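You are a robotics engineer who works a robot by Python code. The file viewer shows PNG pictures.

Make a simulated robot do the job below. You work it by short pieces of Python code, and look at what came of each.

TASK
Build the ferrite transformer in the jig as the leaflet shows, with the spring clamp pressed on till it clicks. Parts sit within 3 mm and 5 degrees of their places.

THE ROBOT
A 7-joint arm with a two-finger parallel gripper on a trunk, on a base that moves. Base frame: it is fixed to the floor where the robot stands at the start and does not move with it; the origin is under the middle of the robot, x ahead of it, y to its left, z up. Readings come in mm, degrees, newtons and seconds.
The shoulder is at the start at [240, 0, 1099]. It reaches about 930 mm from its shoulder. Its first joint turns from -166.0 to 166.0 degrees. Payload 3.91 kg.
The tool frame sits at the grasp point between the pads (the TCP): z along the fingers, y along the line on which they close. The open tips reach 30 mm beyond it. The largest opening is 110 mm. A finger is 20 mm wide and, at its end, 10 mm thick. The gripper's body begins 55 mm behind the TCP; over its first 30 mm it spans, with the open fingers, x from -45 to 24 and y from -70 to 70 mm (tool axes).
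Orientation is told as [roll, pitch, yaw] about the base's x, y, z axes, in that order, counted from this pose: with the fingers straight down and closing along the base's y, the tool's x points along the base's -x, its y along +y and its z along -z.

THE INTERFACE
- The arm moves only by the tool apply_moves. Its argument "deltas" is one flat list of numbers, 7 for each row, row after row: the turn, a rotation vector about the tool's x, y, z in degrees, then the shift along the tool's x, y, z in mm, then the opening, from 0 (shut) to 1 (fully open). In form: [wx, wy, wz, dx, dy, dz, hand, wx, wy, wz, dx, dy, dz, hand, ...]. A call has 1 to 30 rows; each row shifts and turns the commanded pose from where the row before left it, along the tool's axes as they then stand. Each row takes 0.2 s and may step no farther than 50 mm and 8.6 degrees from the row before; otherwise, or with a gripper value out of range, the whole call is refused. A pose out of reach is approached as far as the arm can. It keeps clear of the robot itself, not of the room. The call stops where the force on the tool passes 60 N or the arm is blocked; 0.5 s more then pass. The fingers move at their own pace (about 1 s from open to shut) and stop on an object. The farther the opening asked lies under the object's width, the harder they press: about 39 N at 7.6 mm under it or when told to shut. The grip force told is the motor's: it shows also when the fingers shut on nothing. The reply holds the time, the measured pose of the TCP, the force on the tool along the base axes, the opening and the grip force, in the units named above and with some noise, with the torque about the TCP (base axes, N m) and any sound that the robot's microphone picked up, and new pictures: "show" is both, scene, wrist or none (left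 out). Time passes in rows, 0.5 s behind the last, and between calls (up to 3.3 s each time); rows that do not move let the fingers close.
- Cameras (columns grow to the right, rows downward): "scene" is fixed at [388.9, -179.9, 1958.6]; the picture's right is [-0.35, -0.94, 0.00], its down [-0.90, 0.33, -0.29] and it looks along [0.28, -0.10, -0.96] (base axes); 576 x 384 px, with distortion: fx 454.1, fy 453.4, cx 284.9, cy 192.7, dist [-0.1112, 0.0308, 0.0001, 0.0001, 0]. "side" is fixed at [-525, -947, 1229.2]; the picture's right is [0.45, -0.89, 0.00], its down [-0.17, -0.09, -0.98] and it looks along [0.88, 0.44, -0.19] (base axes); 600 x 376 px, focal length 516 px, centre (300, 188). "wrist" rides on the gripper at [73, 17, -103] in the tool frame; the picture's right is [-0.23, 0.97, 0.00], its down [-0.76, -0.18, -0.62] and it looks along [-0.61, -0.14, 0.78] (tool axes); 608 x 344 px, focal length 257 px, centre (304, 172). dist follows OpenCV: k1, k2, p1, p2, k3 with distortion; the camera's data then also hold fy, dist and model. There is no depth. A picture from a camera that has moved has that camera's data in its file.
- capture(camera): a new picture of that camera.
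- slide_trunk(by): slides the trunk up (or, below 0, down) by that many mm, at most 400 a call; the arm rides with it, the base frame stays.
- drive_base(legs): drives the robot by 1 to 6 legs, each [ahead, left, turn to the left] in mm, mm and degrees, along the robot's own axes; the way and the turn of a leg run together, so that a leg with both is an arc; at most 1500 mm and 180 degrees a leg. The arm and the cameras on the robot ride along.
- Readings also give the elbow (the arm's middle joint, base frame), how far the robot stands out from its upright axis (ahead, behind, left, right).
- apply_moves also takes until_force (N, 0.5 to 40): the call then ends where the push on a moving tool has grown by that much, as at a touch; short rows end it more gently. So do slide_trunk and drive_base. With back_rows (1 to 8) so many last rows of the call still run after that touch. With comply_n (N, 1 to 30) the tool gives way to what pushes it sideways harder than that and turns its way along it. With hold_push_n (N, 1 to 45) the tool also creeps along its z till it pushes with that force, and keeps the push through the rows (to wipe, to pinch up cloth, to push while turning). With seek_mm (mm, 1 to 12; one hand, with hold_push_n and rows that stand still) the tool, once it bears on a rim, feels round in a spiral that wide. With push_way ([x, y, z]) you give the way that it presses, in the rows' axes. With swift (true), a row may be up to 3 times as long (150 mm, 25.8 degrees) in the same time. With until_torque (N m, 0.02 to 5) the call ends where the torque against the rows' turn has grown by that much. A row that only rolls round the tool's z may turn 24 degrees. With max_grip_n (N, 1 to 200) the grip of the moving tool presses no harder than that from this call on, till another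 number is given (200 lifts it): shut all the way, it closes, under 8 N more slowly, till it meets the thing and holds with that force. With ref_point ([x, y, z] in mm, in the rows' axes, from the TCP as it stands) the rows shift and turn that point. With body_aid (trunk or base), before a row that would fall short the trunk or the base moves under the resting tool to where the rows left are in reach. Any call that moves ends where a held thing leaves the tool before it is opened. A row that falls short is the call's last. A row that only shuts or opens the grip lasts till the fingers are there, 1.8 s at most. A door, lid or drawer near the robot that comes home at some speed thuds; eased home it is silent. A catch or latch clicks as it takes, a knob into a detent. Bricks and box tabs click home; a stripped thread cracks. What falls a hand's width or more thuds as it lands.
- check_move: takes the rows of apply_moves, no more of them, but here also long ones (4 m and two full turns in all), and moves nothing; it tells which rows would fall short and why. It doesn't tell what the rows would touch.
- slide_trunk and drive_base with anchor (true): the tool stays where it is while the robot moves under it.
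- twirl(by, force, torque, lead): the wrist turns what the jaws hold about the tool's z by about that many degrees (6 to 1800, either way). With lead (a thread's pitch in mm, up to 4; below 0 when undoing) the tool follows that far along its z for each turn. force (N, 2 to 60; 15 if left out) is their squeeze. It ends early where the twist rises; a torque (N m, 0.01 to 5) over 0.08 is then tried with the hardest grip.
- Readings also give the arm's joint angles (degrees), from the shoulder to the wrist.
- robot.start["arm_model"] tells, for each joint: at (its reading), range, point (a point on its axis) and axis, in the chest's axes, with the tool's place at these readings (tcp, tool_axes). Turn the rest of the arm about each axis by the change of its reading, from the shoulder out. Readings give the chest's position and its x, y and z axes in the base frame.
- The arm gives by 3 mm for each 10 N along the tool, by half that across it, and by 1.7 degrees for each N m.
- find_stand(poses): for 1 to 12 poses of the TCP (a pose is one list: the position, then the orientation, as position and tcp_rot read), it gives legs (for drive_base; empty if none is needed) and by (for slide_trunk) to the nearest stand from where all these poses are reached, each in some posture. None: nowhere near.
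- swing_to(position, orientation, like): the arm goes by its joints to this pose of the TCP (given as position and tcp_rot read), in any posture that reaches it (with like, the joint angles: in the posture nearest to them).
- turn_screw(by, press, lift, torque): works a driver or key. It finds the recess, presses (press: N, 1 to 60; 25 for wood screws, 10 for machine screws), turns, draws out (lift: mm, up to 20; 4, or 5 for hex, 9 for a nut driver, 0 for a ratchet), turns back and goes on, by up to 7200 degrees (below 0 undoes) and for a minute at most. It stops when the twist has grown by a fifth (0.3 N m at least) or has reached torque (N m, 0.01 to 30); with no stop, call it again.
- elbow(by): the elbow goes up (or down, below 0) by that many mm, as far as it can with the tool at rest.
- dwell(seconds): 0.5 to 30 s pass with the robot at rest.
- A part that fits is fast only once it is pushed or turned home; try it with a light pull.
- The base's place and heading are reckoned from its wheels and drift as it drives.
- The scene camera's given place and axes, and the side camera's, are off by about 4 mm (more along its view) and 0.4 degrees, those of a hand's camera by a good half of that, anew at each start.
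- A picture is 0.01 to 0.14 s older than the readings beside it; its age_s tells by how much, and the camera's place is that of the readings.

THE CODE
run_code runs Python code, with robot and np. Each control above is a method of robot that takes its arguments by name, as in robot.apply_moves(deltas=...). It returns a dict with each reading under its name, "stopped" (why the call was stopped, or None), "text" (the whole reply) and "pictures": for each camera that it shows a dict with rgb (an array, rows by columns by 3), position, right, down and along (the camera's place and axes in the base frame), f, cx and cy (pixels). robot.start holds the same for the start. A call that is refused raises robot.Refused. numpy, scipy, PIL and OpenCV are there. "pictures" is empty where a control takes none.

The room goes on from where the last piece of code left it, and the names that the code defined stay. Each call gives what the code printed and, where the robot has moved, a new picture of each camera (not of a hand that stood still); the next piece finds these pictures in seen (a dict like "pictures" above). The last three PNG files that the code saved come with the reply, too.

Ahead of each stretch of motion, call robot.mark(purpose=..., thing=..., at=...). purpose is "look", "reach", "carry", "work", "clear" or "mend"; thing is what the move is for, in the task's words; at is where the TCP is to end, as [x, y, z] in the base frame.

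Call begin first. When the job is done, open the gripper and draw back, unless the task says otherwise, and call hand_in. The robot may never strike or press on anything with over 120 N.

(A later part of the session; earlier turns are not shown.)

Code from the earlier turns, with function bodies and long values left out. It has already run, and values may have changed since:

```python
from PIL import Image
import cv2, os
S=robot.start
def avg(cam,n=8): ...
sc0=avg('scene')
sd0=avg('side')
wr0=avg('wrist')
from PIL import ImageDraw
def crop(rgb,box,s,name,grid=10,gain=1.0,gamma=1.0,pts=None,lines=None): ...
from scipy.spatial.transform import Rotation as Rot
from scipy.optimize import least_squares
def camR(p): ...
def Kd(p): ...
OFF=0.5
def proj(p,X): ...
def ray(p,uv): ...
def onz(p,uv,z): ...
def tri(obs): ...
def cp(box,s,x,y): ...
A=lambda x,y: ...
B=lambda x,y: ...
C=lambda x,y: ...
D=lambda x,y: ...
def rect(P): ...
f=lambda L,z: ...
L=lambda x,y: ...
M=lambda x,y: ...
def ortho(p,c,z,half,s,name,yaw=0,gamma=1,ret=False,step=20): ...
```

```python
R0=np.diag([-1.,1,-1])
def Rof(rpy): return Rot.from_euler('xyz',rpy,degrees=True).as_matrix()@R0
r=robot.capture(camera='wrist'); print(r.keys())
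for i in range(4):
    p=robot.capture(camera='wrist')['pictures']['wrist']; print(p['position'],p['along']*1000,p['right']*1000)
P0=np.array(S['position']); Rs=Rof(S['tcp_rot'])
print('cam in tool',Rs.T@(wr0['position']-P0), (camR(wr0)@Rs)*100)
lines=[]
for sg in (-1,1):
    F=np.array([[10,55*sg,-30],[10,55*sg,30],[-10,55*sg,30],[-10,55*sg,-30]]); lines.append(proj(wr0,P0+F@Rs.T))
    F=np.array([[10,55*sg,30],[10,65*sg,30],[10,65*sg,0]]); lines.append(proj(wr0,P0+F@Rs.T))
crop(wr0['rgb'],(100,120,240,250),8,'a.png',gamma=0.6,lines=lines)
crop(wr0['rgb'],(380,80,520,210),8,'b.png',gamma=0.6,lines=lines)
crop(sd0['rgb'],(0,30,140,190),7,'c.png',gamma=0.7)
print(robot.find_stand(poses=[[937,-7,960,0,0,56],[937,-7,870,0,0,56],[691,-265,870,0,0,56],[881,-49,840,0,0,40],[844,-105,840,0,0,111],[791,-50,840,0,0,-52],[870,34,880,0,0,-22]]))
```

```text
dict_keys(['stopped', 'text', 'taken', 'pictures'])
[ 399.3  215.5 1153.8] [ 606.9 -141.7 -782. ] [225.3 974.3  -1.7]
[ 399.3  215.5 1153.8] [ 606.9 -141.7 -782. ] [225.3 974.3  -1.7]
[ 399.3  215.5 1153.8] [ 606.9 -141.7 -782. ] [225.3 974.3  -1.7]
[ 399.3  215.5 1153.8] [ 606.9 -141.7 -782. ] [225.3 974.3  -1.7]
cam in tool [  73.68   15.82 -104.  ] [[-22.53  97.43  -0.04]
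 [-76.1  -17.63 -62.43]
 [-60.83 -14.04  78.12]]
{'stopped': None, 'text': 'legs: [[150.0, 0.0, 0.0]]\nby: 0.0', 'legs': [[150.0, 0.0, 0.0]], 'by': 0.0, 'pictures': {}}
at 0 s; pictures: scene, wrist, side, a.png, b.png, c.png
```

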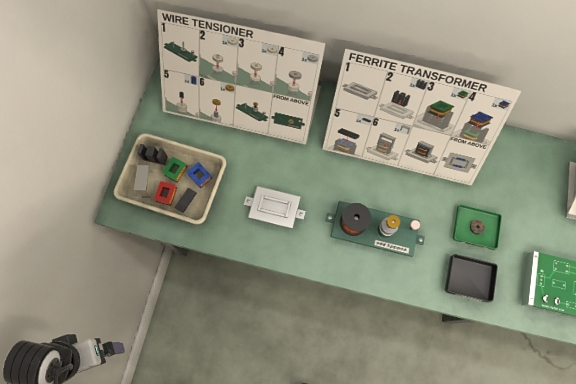

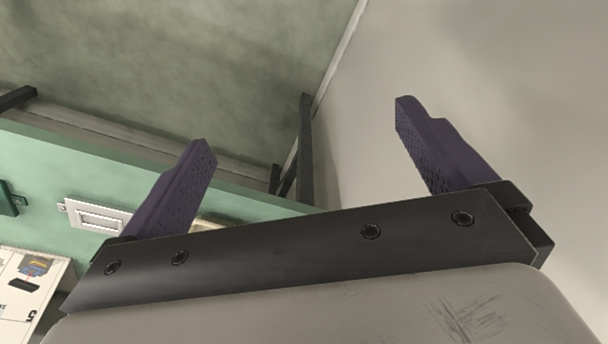

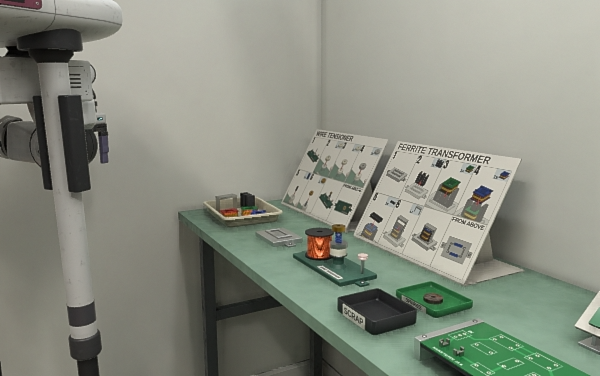

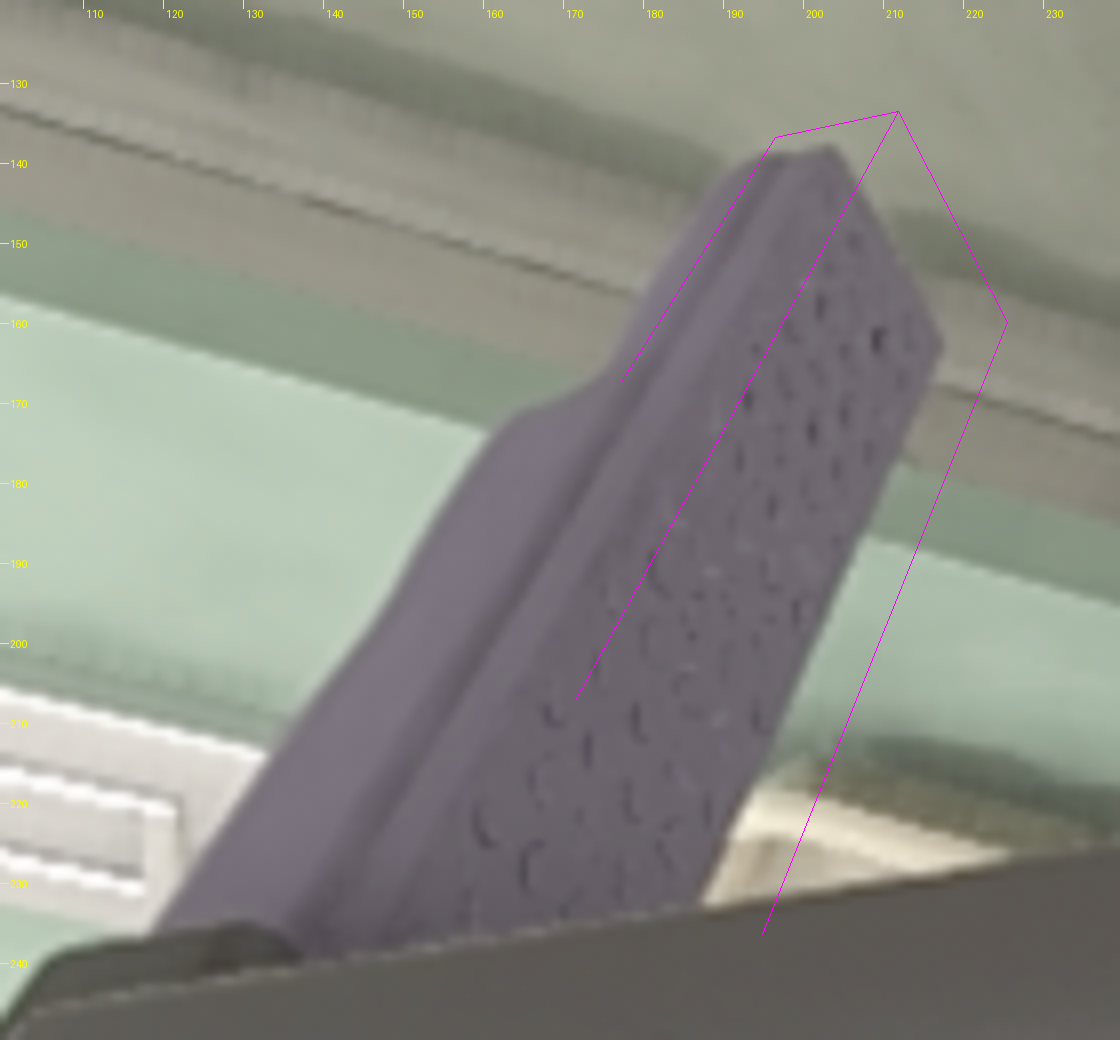

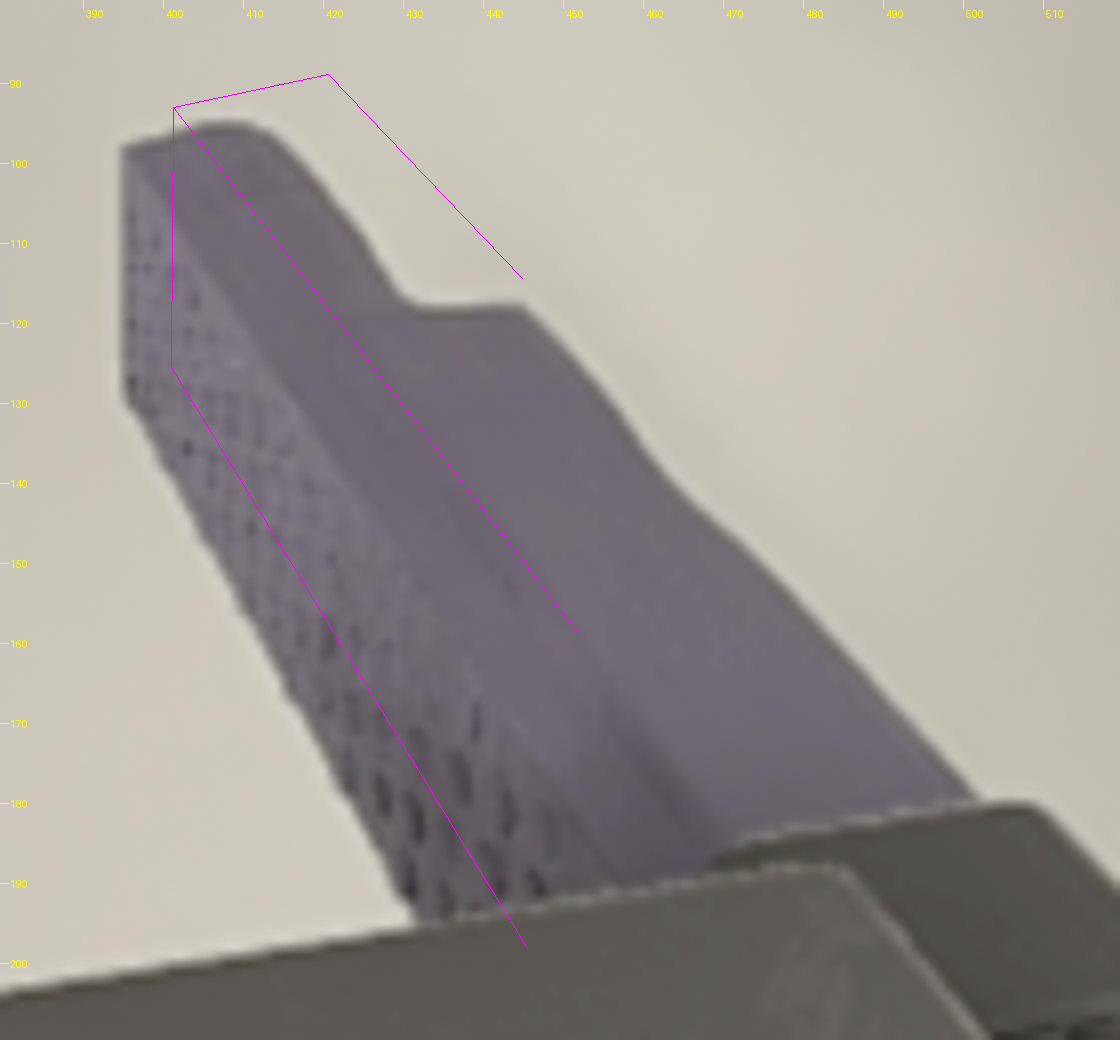

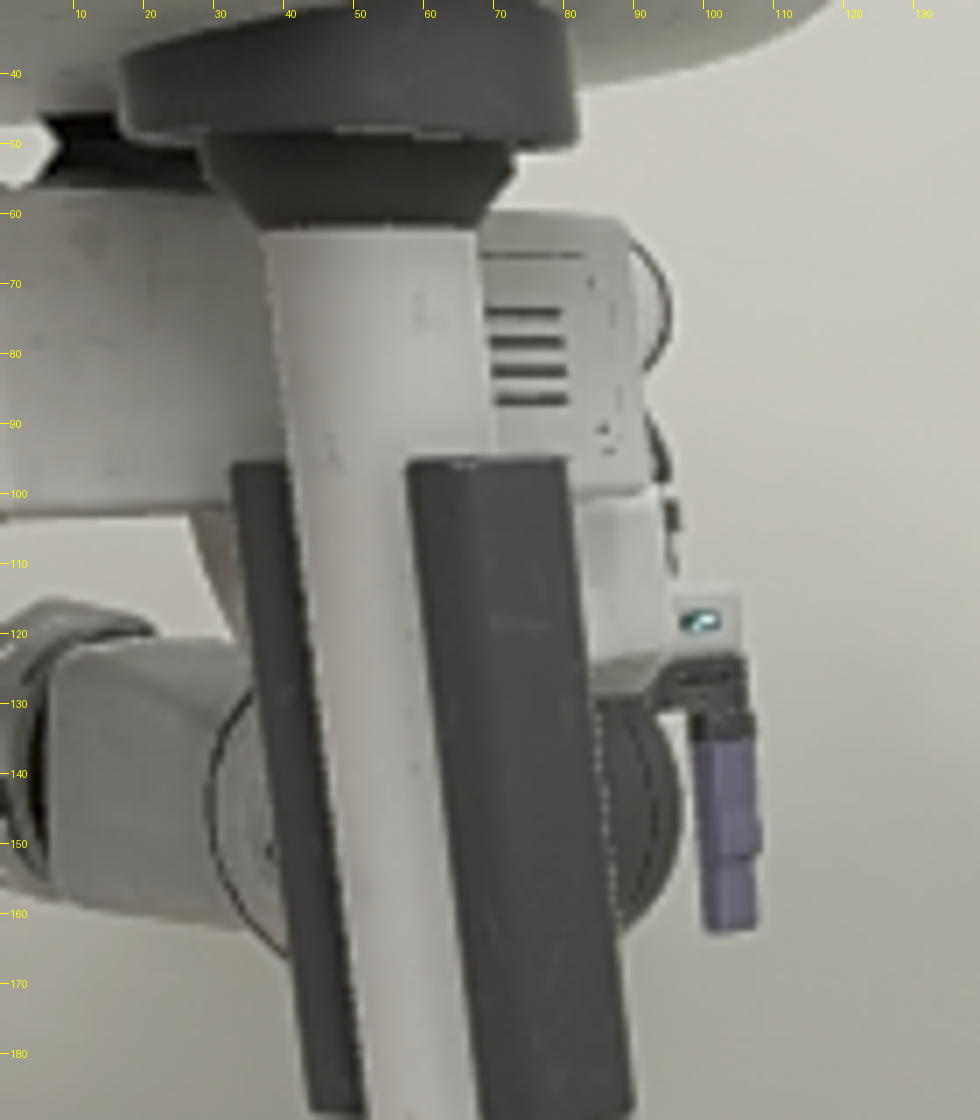

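```python
fobs=[([10,-54.95,30],cp((100,120),8,831,144)),([-10,-54.95,30],cp((100,120),8,946,345)),([10,54.95,30],cp((380,80),8,121,146)),([-10,54.95,30],cp((380,80),8,123,396))]
Rct=camR(wr0)@Rof([0,0,0])
def camtool(x):
    M=Rct@Rot.from_rotvec(np.radians(x[3:6])).as_matrix().T
    return dict(position=np.array([73,17,-103.])+x[:3],right=M[0],down=M[1],along=M[2],f=257.,cx=304.,cy=172.)
def res(x):
    c=camtool(x); return np.r_[np.concatenate([(proj(c,X)[0]-uv)/0.6 for X,uv in fobs]),x[:3]/2.5,x[3:]/0.25]
s=least_squares(res,np.zeros(6)); print(s.x,s.fun)
def row(Pa,Ra,Pb,Rb,w): return list(np.degrees(Rot.from_matrix(Ra.T@Rb).as_rotvec()))+list(Ra.T@(np.array(Pb)-Pa))+[w/110]
def chk(L,P=None,R=None):
    P=P0 if P is None else P; R=Rs if R is None else R; d=[]
    for q in L:
        Pb=np.array(q[:3],float); Rb=Rof([0,0,q[3]]); d+=row(P,R,Pb,Rb,50); P,R=Pb,Rb
    return robot.check_move(deltas=[float(x) for x in d])
print(chk([[937,-7,960,56],[937,-7,865,56],[937,-7,930,56],[691,-265,930,56],[691,-265,865,56],[691,-265,930,56],[881,-49,930,40],[881,-49,840,40],[844,-105,840,111],[791,-50,840,-52],[870,34,880,-22]])['text'])
```

```text
[ 0.46  3.08  1.93 -0.04 -0.03 -0.15] [ 0.28 -0.97  0.34  1.33 -0.2  -1.18 -0.2   0.92  0.18  1.23  0.77 -0.14 -0.14 -0.62]
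every row is in reach
at 0 s; pictures: scene, wrist, side
```

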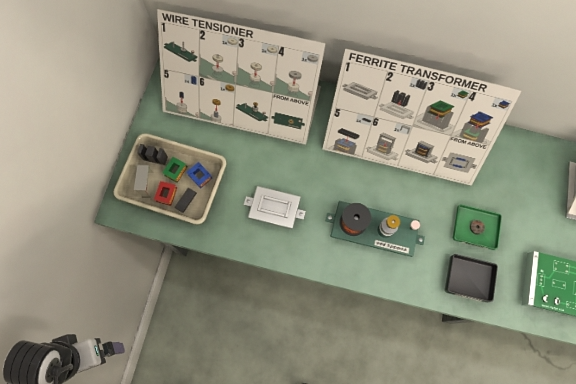

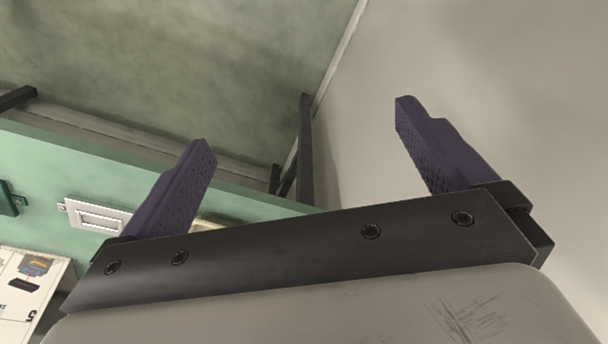

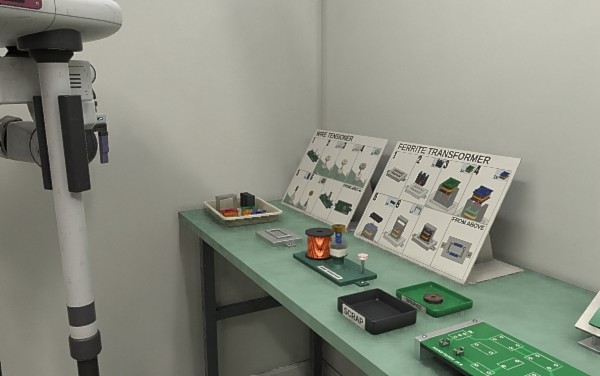

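```python
from scipy.interpolate import CubicSpline, BSpline
camx=s.x.copy()
cmd=dict(P=wr0['position']-Rof([0,0,0])@np.array([73,17,-103.]),rpy=np.array([0.,0,0]),w=110.)
print(cmd)
LOG=[]
def curve(pts,n=400):
    pts=np.array(pts,float); k=min(len(pts)-1,2)
    t=np.r_[[0]*k,np.linspace(0,1,len(pts)-k+1),[1]*k]
    C=BSpline(t,pts,k)(np.linspace(0,1,n)); s=np.r_[0,np.cumsum(np.linalg.norm(np.diff(C,axis=0),axis=1))]
    return C,s
def ease(t): return (1-np.cos(np.pi*np.clip(t,0,1)))/2
def plan(P,yaw=None,w=None,via=(),step=38,rstep=7.5,rwin=(0,1),wwin=(0,1),rp=None,nmin=1,lin=False):
    C,s=curve([cmd['P'],*via,P]); r0=cmd['rpy']; r1=r0.copy()
    if yaw is not None: r1[2]=yaw
    if rp is not None: r1[:2]=rp
    w=cmd['w'] if w is None else w
    for n in range(nmin,61):
        d=[];Pa,Ra=cmd['P'],Rof(r0);ok=True;tr=[]
        for i in range(1,n+1):
            u=i/n if lin else 0.7*ease(i/n)+0.3*i/n
            Pb=np.array([np.interp(u*s[-1],s,C[:,j]) for j in range(3)]) if s[-1]>1e-6 else np.array(P,float)
            a=np.clip((i/n-rwin[0])/(rwin[1]-rwin[0]),0,1); a=.4*ease(a)+.6*a
            b=np.clip((i/n-wwin[0])/(wwin[1]-wwin[0]),0,1)
            Rb=Rof(r0+(r1-r0)*a); q=row(Pa,Ra,Pb,Rb,cmd['w']+(w-cmd['w'])*b)
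            if np.linalg.norm(q[:3])>rstep or np.linalg.norm(q[3:6])>step: ok=False;break
            d+=q;Pa,Ra=Pb,Rb;tr.append(np.r_[Pb,(r0+(r1-r0)*a)[2],q[6]*110])
        if ok: break
    return [float(x) for x in d],dict(P=np.array(P,float),rpy=r1,w=w),np.array(tr)
def brief(r):
    print({k:r[k] for k in r if k in('time_s','position','tcp_rot','wrist_force','torque','gripper_width','finger_force','stopped','joint angles')})
    known=('time_s','position','tcp_rot','wrist_force','torque','gripper_width','finger_force','joint angles','elbow','trunk','robot x','stands','chest')
    for l in r['text'].splitlines():
        if not l.startswith(known): print('  >',l)
def go(P,yaw=None,w=None,hold=0,kw={},**k):
    d,new,tr=plan(P,yaw,w,**k)
    d+=[0.,0,0,0,0,0,new['w']/110]*hold
    r=robot.apply_moves(deltas=d,show='wrist',**kw)
    cmd.update(new); LOG.append((dict(new),r)); brief(r)
    p=r['pictures']['wrist']; Pt,Rt=toolpose(p); print('  cmd',cmd['P'],cmd['rpy'],' from cam',Pt,Rot.from_matrix(Rt@R0).as_euler('xyz',degrees=True))
    return r
Rct=camR(wr0)@Rs
def toolpose(p):
    Rt=camR(p).T@Rct; return p['position']-Rt@np.array([73,17,-103.]),Rt
robot.mark(purpose='reach',thing='E core',at=[937,-7,872])
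r=go([930,-6,945],yaw=56,w=42,via=[[880,10,1010]],rwin=(0,.9))
```

```text
{'P': array([ 472.3,  198.5, 1050.8]), 'rpy': array([0., 0., 0.]), 'w': 110.0}
{'stopped': None, 'time_s': 4.5, 'position': [930.1, -6.3, 944.0], 'tcp_rot': [0.3, 0.0, 56.2], 'wrist_force': [0.3, -1.0, 0.0], 'torque': [-0.02, -0.01, 0.0], 'gripper_width': 42.2, 'finger_force': 0.0, 'joint angles': [-21.5, 98.3, 99.6, 44.8, -102.6, -89.5, -78.7]}
  > joints allow a turn about the tool's z of: [250.0, -90.0]
  cmd [930.  -6. 945.] [ 0.  0. 56.]  from cam [930.58  -7.13 944.09] [ 0.26  0.1  56.04]
at 5 s; pictures: scene, wrist, side
```

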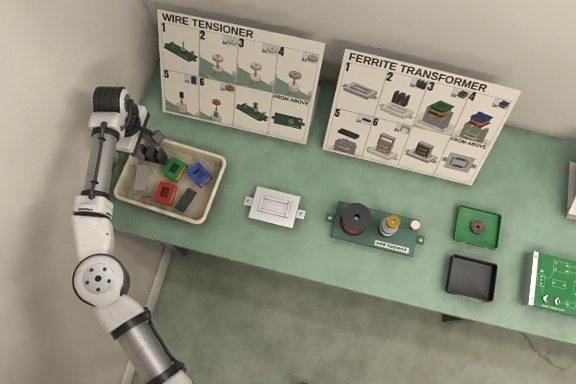

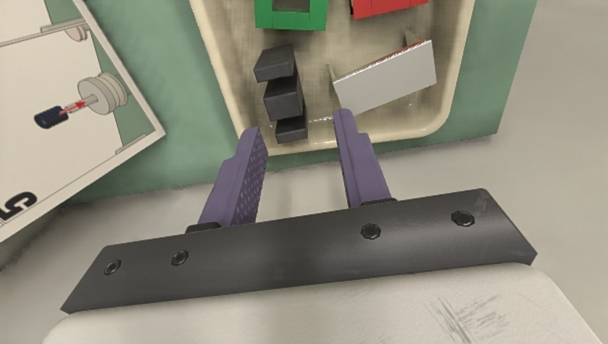

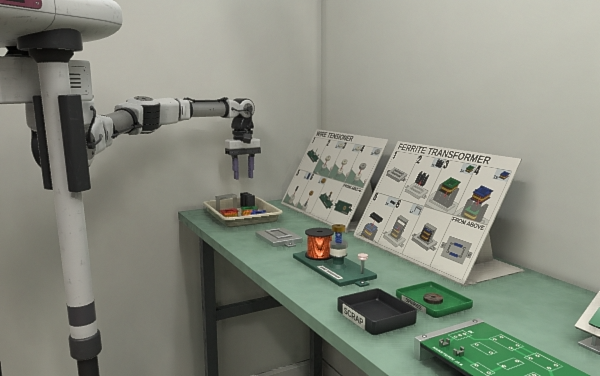

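```python
w1=avg('wrist'); sc1=avg('scene',4); sd1=avg('side',4)
print(toolpose(w1), r['text'])
crop(w1['rgb'],(232,35,332,150),10,'a.png',gamma=0.55)
crop(w1['rgb'],(320,20,445,140),9,'b.png',gamma=0.8)
crop(w1['rgb'],(240,0,440,45),7,'c.png',gamma=0.7)
```

```text
(array([930.58,  -7.13, 944.09]), array([[-0.56, -0.83, -0.  ],
       [-0.83,  0.56,  0.  ],
       [ 0.  ,  0.  , -1.  ]])) time_s: 4.5
position: [930.1, -6.3, 944.0]
tcp_rot: [0.3, 0.0, 56.2]
wrist_force: [0.3, -1.0, 0.0]
torque: [-0.02, -0.01, 0.0]
gripper_width: 42.2
finger_force: 0.0
joint angles: [-21.5, 98.3, 99.6, 44.8, -102.6, -89.5, -78.7]
elbow: [584.3, 98.5, 1143.6]
joints allow a turn about the tool's z of: [250.0, -90.0]
trunk travel left (down, up): [-614.0, 68.0]
robot x, y, heading: [-0.1, -0.7, -0.2]
stands out: [990.0, 340.0, 340.0, 340.0]
chest position: [138.8, 0.1, 1100.0]
chest axes: [[1.0, 0.0, 0.0001], [0.0, 1.0, 0.0], [-0.0001, 0.0, 1.0]]
at 5 s; pictures: a.png, b.png, c.png
```

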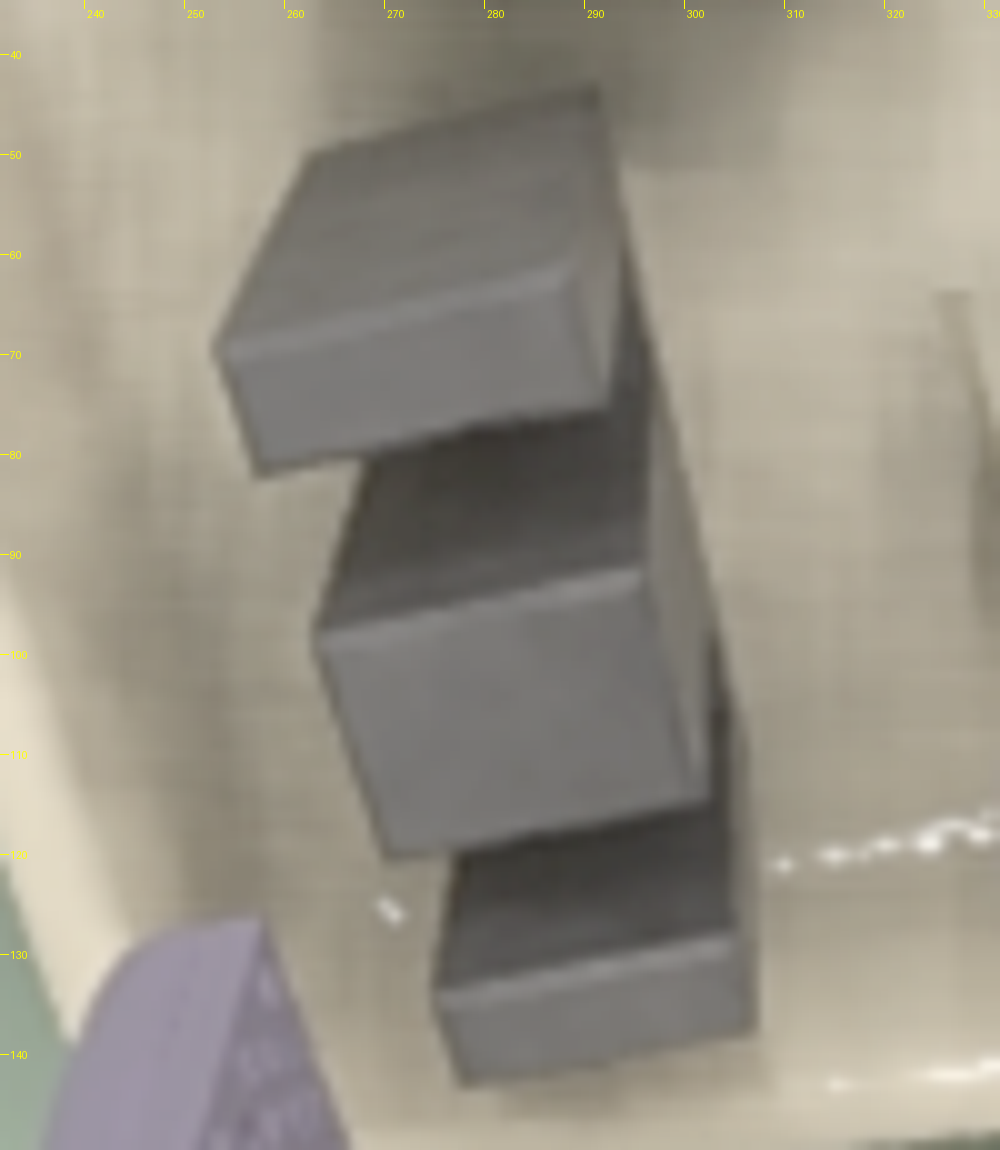

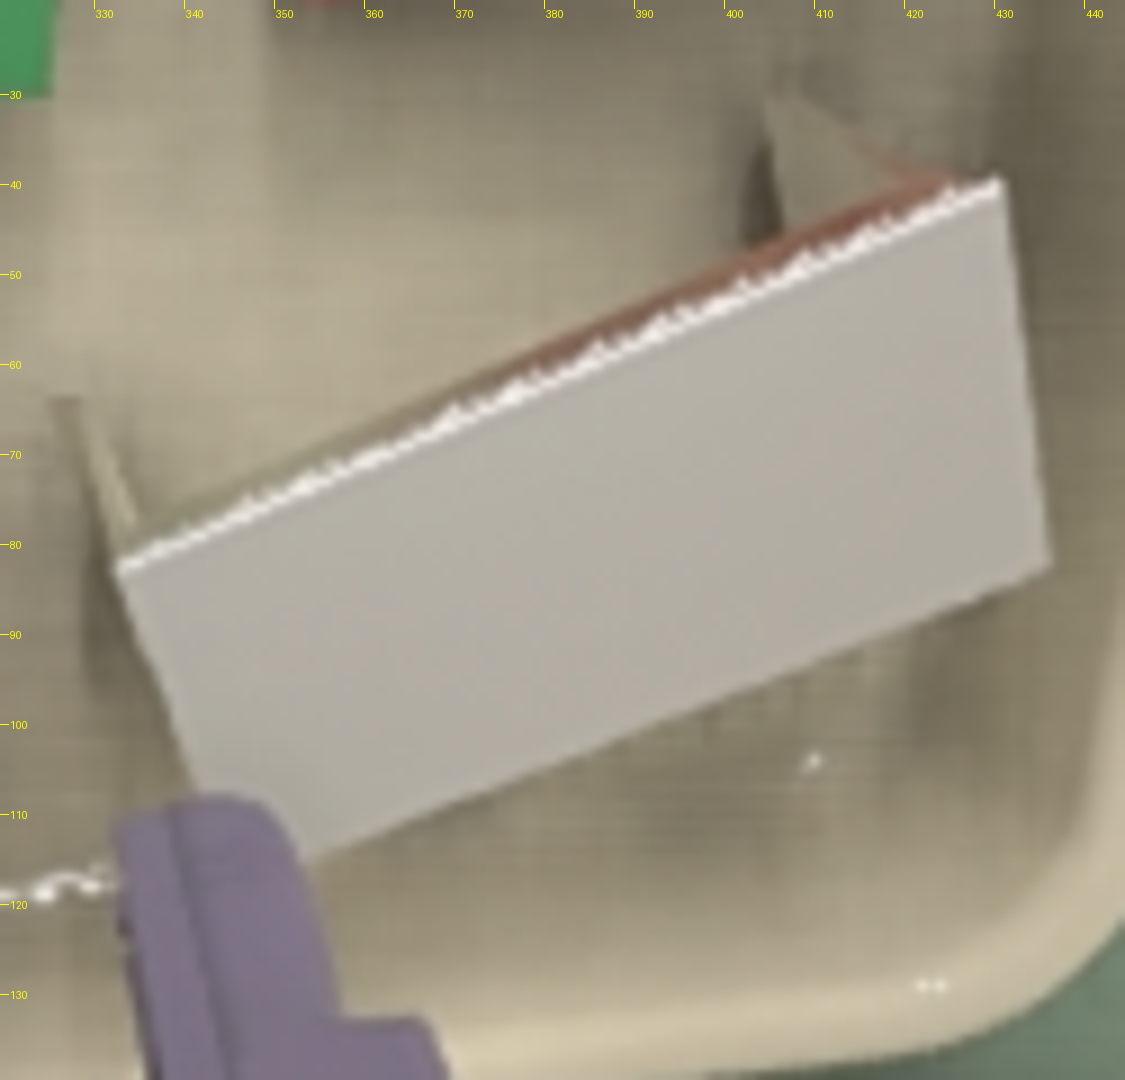

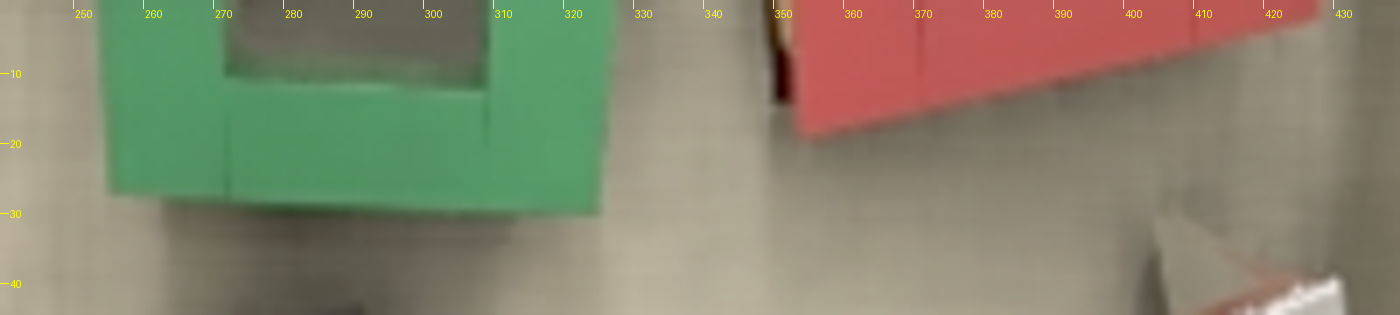

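```python
PAR={}; PRI={}
def par(n,v,sig): PAR[n]=np.array(v,float); PRI[n]=(np.array(v,float),np.array(sig,float)*np.ones(len(v)))
par('wc',[0]*6,[2.5]*3+[.25]*3); par('scene',[0]*6,[4,4,6]+[.4]*3); par('side',[0]*6,[6,5,4]+[.4]*3)
par('fing',[10,30,0],[.5,.5,.5])
VIEW={}; OBS=[]
def addview(n,p,r=None):
    Pt,Rt=toolpose(p)
    if r is not None:
        Pt=(Pt+np.array(r['position']))/2; Rt=Rot.from_matrix([Rt,Rof(r['tcp_rot'])]).mean().as_matrix()
    VIEW[n]=dict(P=Pt,R=Rt,rgb=p['rgb']); par('v_'+n,[0]*6,[.4]*3+[.08]*3)
def rv(x): return Rot.from_rotvec(np.radians(x)).as_matrix()
def tool(n,Q=PAR):
    v=VIEW[n]; x=Q['v_'+n]; return v['P']+x[:3], rv(x[3:])@v['R']
def cam(n,Q=PAR):
    if n in('scene','side'):
        p=dict(sc0 if n=='scene' else sd0); x=Q[n]; M=camR(p)@rv(x[3:]).T
        p.update(position=p['position']+x[:3],right=M[0],down=M[1],along=M[2]); return p
    c=camtool(Q['wc'])
    if n=='tool': return c
    P,R=tool(n,Q); c['position']=P+R@c['position']
    for k in('right','down','along'): c[k]=R@c[k]
    c['rgb']=VIEW[n]['rgb']; return c
def W(pose,X):
    a=np.radians(pose[3]); X=np.atleast_2d(np.array(X,float))
    return pose[:3]+X@np.array([[np.cos(a),np.sin(a),0],[-np.sin(a),np.cos(a),0],[0,0,1]])
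def obs(view,fn,uv,sig,tag): 
    OBS[:]=[o for o in OBS if not(o[0]==view and o[4]==tag)]
    OBS.append((view,fn,np.array(uv,float),sig,tag))
EXTRA={}
def solve(verbose=True):
    names=list(PAR); x0=np.concatenate([PAR[n] for n in names]); ix=np.cumsum([0]+[len(PAR[n]) for n in names])
    un=lambda x:{n:x[ix[i]:ix[i+1]] for i,n in enumerate(names)}
    def F(x):
        Q=un(x); cs={v:cam(v,Q) for v in set(o[0] for o in OBS)}
        return np.concatenate([((proj(cs[v],fn(Q))-uv)/sg).ravel() for v,fn,uv,sg,t in OBS]+[(Q[n]-PRI[n][0])/PRI[n][1] for n in names]+[np.atleast_1d(e(Q)) for e in EXTRA.values()])
    s=least_squares(F,x0,loss='soft_l1',f_scale=2.,x_scale='jac',max_nfev=25); Q=un(s.x); PAR.update(Q)
    sd=un(np.sqrt(np.diag(np.linalg.inv(s.jac.T@s.jac))))
    if verbose:
        for n in names:
            if not n.startswith('v_'): print(n,PAR[n],'+-',sd[n])
        print([(v,t,round(float(np.sqrt(np.mean((proj(cam(v),fn(PAR))-uv)**2))),2)) for v,fn,uv,sg,t in OBS])
def px(box,s,L): return [cp(box,s,*q) for q in L]
addview('w0',wr0,S); addview('w1',w1,r)
def fing(L,w): return lambda Q:np.array([[a*Q['fing'][0],b*(w/2+Q['fing'][2]),Q['fing'][1]] for a,b in L])
obs('tool',fing([(1,-1),(-1,-1),(1,1),(-1,1)],109.9),[o[1] for o in fobs],.6,'f110')
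obs('tool',fing([(1,-1),(1,1)],42.2),[cp((232,35),10,263,913),cp((320,20),9,111,818)],.6,'f42')
par('floor',[808],[10]); par('E0',[937,-7,865,56],[20]*4); par('Ed',[64,25,8,16],[10]*4)
def Etop(Q):
    L,T,a,b=Q['Ed']; return np.array([[x,y,0] for x in(-L/2,-L/2+a,-b/2,b/2,L/2-a,L/2) for y in(-T/2,T/2)])
obs('w1',lambda Q:W(Q['E0'],Etop(Q)),px((232,35),10,[(211,349),(574,264),(255,481),(610,406),(310,636),(645,566),(385,863),(710,799),(431,993),(736,931),(461,1090),(760,1031)]),.5,'Etop')
obs('w1',lambda Q:W(Q['E0'],Etop(Q)[:2]+[0,0,Q['floor'][0]-Q['E0'][2]]),px((232,35),10,[(308,153),(598,84)]),.5,'Ebot')
obs('scene',lambda Q:W(Q['E0'],Etop(Q)[[10,11,0,4,5]]),[A(305,158),A(276,240),A(528,201),A(446,183),A(420,280)],.7,'Etop')
obs('scene',lambda Q:W(Q['E0'],Etop(Q)[:2]+[0,0,Q['floor'][0]-Q['E0'][2]]),[A(580,285),A(550,370)],.7,'Ebot')
obs('side',lambda Q:W(Q['E0'],Etop(Q)[[10,11,0]]),[B(575,133),B(498,143),B(659,167)],.6,'Etop')
SQ=np.array([[-1,-1,0],[-1,1,0],[1,1,0],[1,-1,0]])/2
def rc(n,dn,idx=(0,1,2,3),o=0,dz=None): return lambda Q:W(Q[n],(SQ*[Q[dn][o],Q[dn][o+1],0])[list(idx)]+[0,0,0 if dz is None else dz(Q)])
par('C0',[870,34,869,68],[20]*4); par('Cd',[30,68],[10]*2)
obs('w1',rc('C0','Cd',(0,1,2)),px((320,20),9,[(110,567),(1003,176),(1053,568)]),.5,'C')
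obs('scene',rc('C0','Cd'),[A(386,372),A(355,622),A(240,620),A(273,370)],.4,'C')
obs('side',rc('C0','Cd',(0,2)),[B(462,162),B(220,178)],.7,'C')
par('G0',[881,-49,828,41],[20]*4); par('Gd',[42,53,18,27],[10]*4)
obs('scene',rc('G0','Gd'),[A(762,362),A(655,528),A(524,450),A(632,285)],.5,'G')
obs('w1',rc('G0','Gd',(2,3)),px((240,0),7,[(599,214),(108,194)]),.5,'G')
obs('w1',rc('G0','Gd',(2,3),2),px((240,0),7,[(486,90),(224,79)]),.5,'Gh')
par('J',[691,-265,818,55.3],[20]*4); par('Jd',[117,87],[10]*2)
Jc=lambda x,y:cp((238,178),16,x,y)
obs('scene',rc('J','Jd'),[Jc(1006,299),Jc(877,806),Jc(164,631),Jc(308,127)],.3,'J')
obs('side',rc('J','Jd'),[B(1184,634),B(862,688),B(664,573),B(970,526)],.7,'J')
obs('w0',rc('J','Jd',(0,1)),[C(357,332),C(320,190)],.6,'J')
solve()
```

```text
wc [ 1.04  3.52  1.37  0.18 -0.07 -0.11] +- [0.68 0.5  1.01 0.16 0.2  0.13]
scene [ 1.32 -0.83 -0.64 -0.1  -0.19 -0.21] +- [3.6  3.62 4.42 0.18 0.19 0.2 ]
side [-0.42 -1.16 -1.79 -0.01  0.21 -0.2 ] +- [5.56 4.52 3.86 0.29 0.23 0.16]
fing [ 9.74 29.88  0.34] +- [0.17 0.49 0.3 ]
floor [802.36] +- [3.31]
E0 [945.69  -9.67 856.91  55.71] +- [1.05 0.79 2.41 0.28]
Ed [63.76 26.59  9.83 19.64] +- [0.82 0.37 0.3  0.47]
C0 [879.87  31.32 860.    67.57] +- [0.66 0.95 1.87 0.37]
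Cd [31.29 69.15] +- [0.51 0.69]
G0 [890.42 -52.13 819.75  40.95] +- [1.1  0.85 3.61 0.43]
Gd [43.22 54.56 20.44 28.13] +- [1.24 0.92 1.53 0.69]
J [ 697.18 -268.53  811.25   55.12] +- [1.45 1.26 1.97 0.33]
Jd [119.33  88.78] +- [0.86 0.79]
[('tool', 'f110', 0.2), ('tool', 'f42', 0.14), ('w1', 'Etop', 0.18), ('w1', 'Ebot', 0.15), ('scene', 'Etop', 0.4), ('scene', 'Ebot', 0.1), ('side', 'Etop', 0.19), ('w1', 'C', 0.13), ('scene', 'C', 0.18), ('side', 'C', 0.34), ('scene', 'G', 0.27), ('w1', 'G', 0.09), ('w1', 'Gh', 0.05), ('scene', 'J', 0.06), ('side', 'J', 0.22), ('w0', 'J', 0.12)]
at 5 s; pictures: none, as the robot has not moved
```

```python
robot.mark(purpose='reach',thing='E core',at=[945.5,-9,864])
r=go([945.4,-9.0,864],yaw=55.7,via=[[945.4,-9.0,925]],step=22)
w2=avg('wrist'); addview('w2',w2,r)
def wire(view,X): 
    return proj(cam(view),X)
crop(w2['rgb'],(240,80,360,220),8,'a.png',gamma=0.55,pts=wire('w2',np.r_[W(PAR['E0'],Etop(PAR)),W(PAR['E0'],Etop(PAR)[:2]+[0,0,PAR['floor'][0]-PAR['E0'][2]])]))
crop(w2['rgb'],(340,50,560,210),5,'b.png',gamma=0.8,pts=wire('w2',rc('C0','Cd')(PAR)))
crop(w2['rgb'],(220,0,500,70),5,'c.png',gamma=0.7,pts=wire('w2',rc('G0','Gd')(PAR)))
```

```text
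{'stopped': None, 'time_s': 6.2, 'position': [946.4, -9.2, 864.6], 'tcp_rot': [0.2, -0.1, 55.8], 'wrist_force': [-0.2, 0.1, 0.0], 'torque': [0.0, 0.02, 0.02], 'gripper_width': 42.2, 'finger_force': 0.1, 'joint angles': [-17.0, 90.6, 99.8, 36.0, -98.2, -85.0, -74.5]}
  > joints allow a turn about the tool's z of: [240.0, -100.0]
  cmd [945.4  -9.  864. ] [ 0.   0.  55.7]  from cam [944.69  -8.88 863.74] [ 0.15  0.01 55.75]
at 6 s; pictures: scene, wrist, side, a.png, b.png, c.png
```

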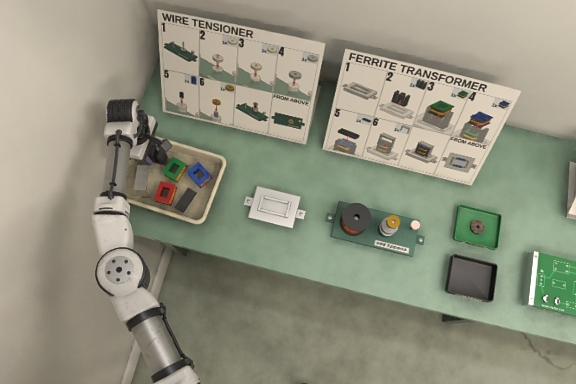

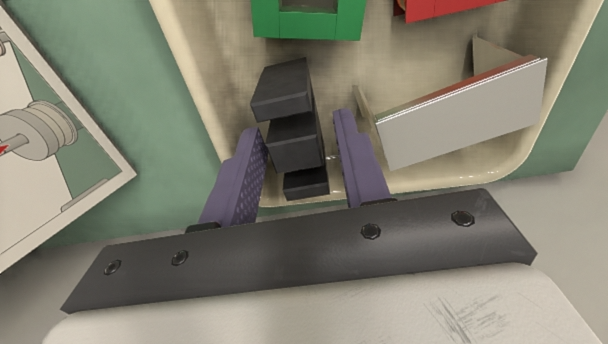

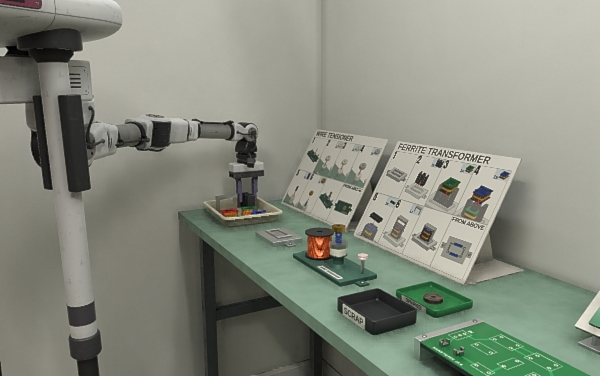

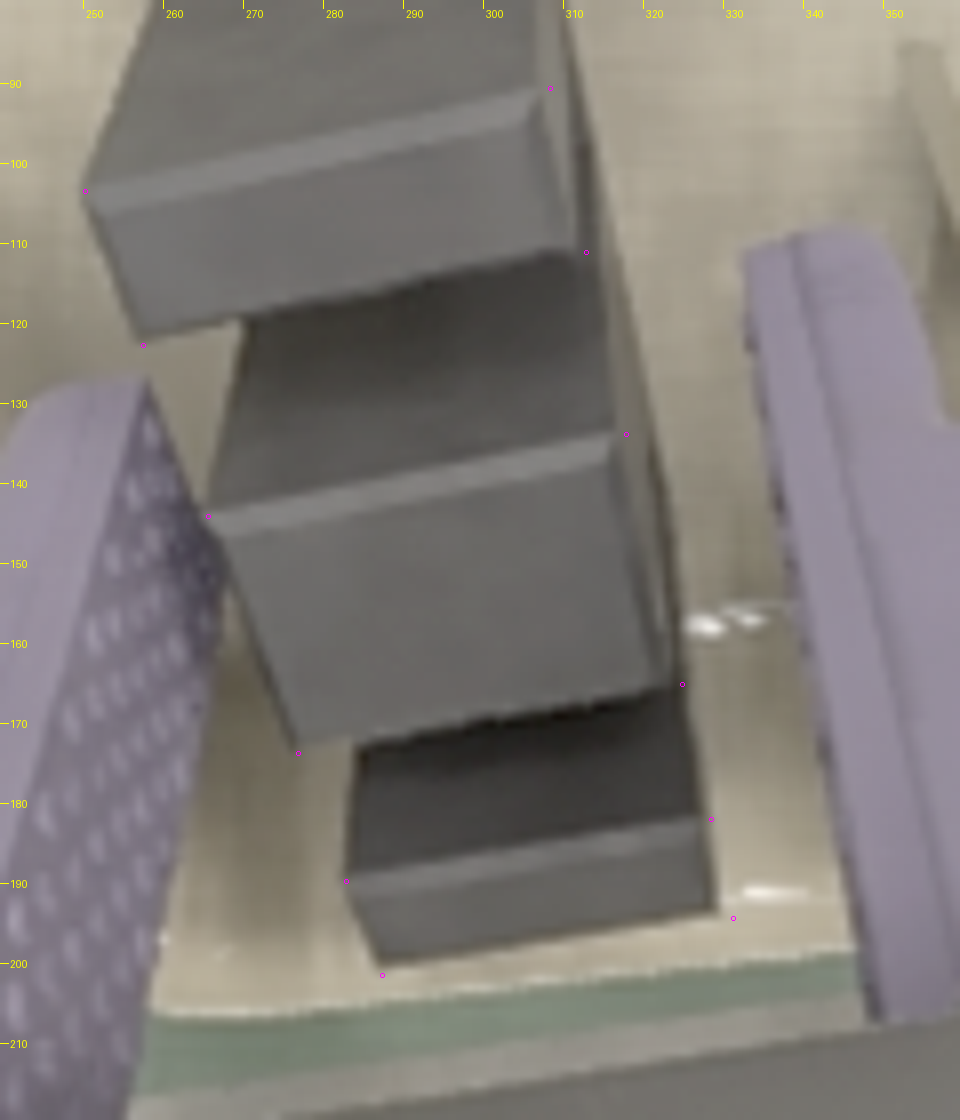

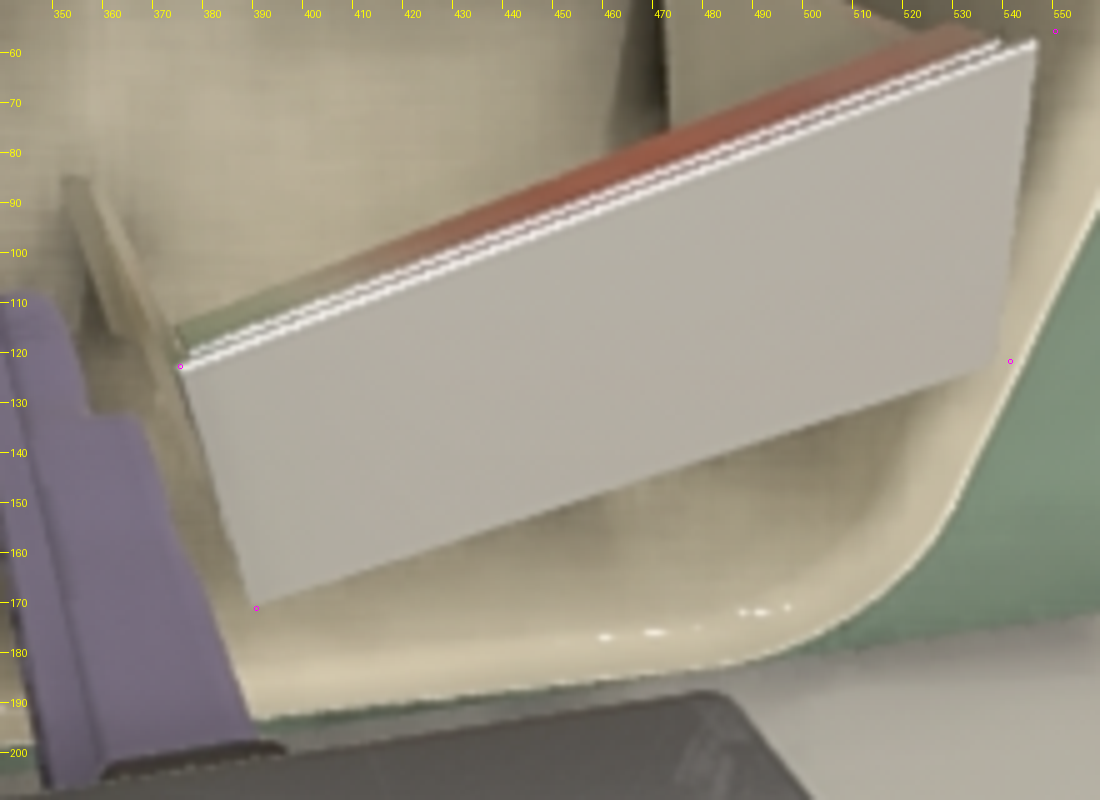

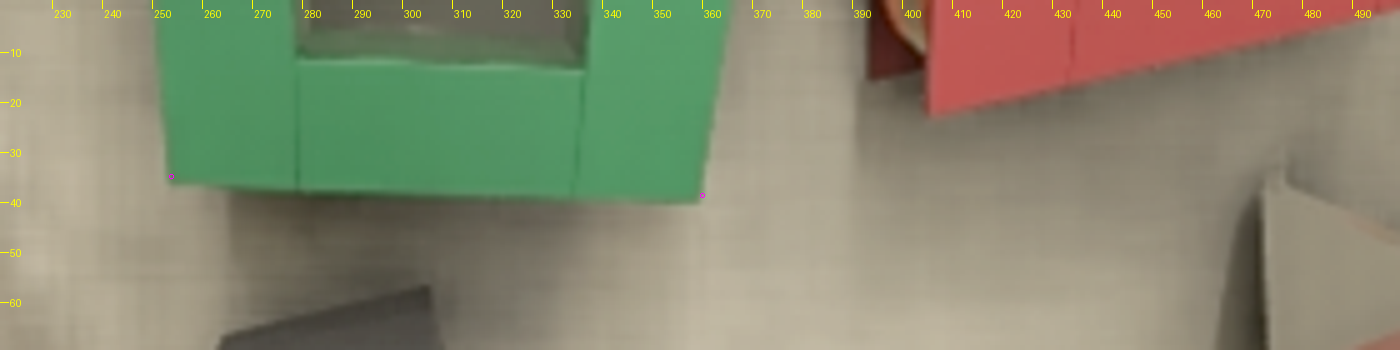

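```python
obs('w2',lambda Q:W(Q['E0'],Etop(Q)),px((240,80),8,[(81,195),(538,84),(141,345),(577,248),(202,516),(616,431),(295,752),(670,686),(342,882),(703,815),(377,971),(720,912)]),.6,'Etop')
obs('w2',lambda Q:W(Q['E0'],Etop(Q)[:2]+[0,0,Q['floor'][0]-Q['E0'][2]]),px((220,0),5,[(222,337),(430,284)]),.5,'Ebot')
obs('w2',rc('C0','Cd'),px((340,50),5,[(179,371),(1037,40),(997,367),(252,606)]),.5,'C')
obs('w2',rc('G0','Gd',(2,3)),px((220,0),5,[(700,204),(168,184)]),.5,'G')
obs('w2',rc('G0','Gd',(2,3),2),px((220,0),5,[(584,68),(297,59)]),.5,'Gh')
solve()
Pt,Rt=tool('w2'); print('E in tool',Rt.T@(PAR['E0'][:3]-Pt))
def grip(w,maxn=None,n=1):
    kw={} if maxn is None else dict(max_grip_n=maxn)
    r=robot.apply_moves(deltas=[0.,0,0,0,0,0,w/110]*n,show='wrist',**kw); cmd['w']=w; LOG.append((dict(cmd),r)); brief(r); return r
if np.all(np.abs((Rt.T@(PAR['E0'][:3]-Pt))[:2])<2):
    r=grip(0,30)
    w3=avg('wrist'); addview('w3',w3,r)
    crop(w3['rgb'],(240,50,350,210),7,'a.png',gamma=0.55,pts=wire('w2',np.r_[W(PAR['E0'],Etop(PAR)),W(PAR['E0'],Etop(PAR)[:2]+[0,0,PAR['floor'][0]-PAR['E0'][2]])]))
```

```text
wc [ 1.08  3.38  1.34  0.13 -0.08 -0.12] +- [0.63 0.43 1.   0.13 0.16 0.13]
scene [ 1.11 -0.73  0.36 -0.11 -0.19 -0.18] +- [3.55 3.61 4.26 0.18 0.18 0.2 ]
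side [ 0.05 -1.49 -1.39 -0.05  0.25 -0.19] +- [5.53 4.53 3.79 0.29 0.22 0.16]
fing [ 9.74 29.89  0.34] +- [0.17 0.49 0.3 ]
floor [799.43] +- [2.08]
E0 [947.07  -9.06 854.46  55.76] +- [0.71 0.6  1.49 0.21]
Ed [64.65 26.87  9.9  20.06] +- [0.55 0.25 0.21 0.32]
C0 [880.3   31.84 859.18  67.53] +- [0.52 0.75 1.33 0.23]
Cd [31.25 69.09] +- [0.32 0.46]
G0 [890.74 -52.09 820.12  40.97] +- [0.81 0.71 2.45 0.28]
Gd [43.51 54.64 20.61 27.96] +- [1.19 0.77 1.33 0.48]
J [ 697.56 -268.72  810.26   55.15] +- [1.39 1.15 1.74 0.33]
Jd [119.54  88.92] +- [0.85 0.78]
[('tool', 'f110', 0.21), ('tool', 'f42', 0.13), ('w1', 'Etop', 0.2), ('w1', 'Ebot', 0.16), ('scene', 'Etop', 0.44), ('scene', 'Ebot', 0.15), ('side', 'Etop', 0.16), ('w1', 'C', 0.33), ('scene', 'C', 0.16), ('side', 'C', 0.26), ('scene', 'G', 0.3), ('w1', 'G', 0.14), ('w1', 'Gh', 0.09), ('scene', 'J', 0.06), ('side', 'J', 0.23), ('w0', 'J', 0.11), ('w2', 'Etop', 0.31), ('w2', 'Ebot', 0.2), ('w2', 'C', 0.31), ('w2', 'G', 0.11), ('w2', 'Gh', 0.17)]
E in tool [-0.99 -1.46  9.8 ]
{'stopped': None, 'time_s': 7.1, 'position': [946.5, -9.3, 864.7], 'tcp_rot': [0.1, -0.1, 55.8], 'wrist_force': [0.2, -0.9, 0.0], 'torque': [0.04, 0.01, 0.0], 'gripper_width': 26.7, 'finger_force': 22.6, 'joint angles': [-17.0, 90.6, 99.8, 36.1, -98.2, -85.0, -74.5]}
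  > mean force: [0.29, -0.18, 0.09]
  > joints allow a turn about the tool's z of: [240.0, -100.0]
at 7 s; pictures: scene, wrist, side, a.png
```

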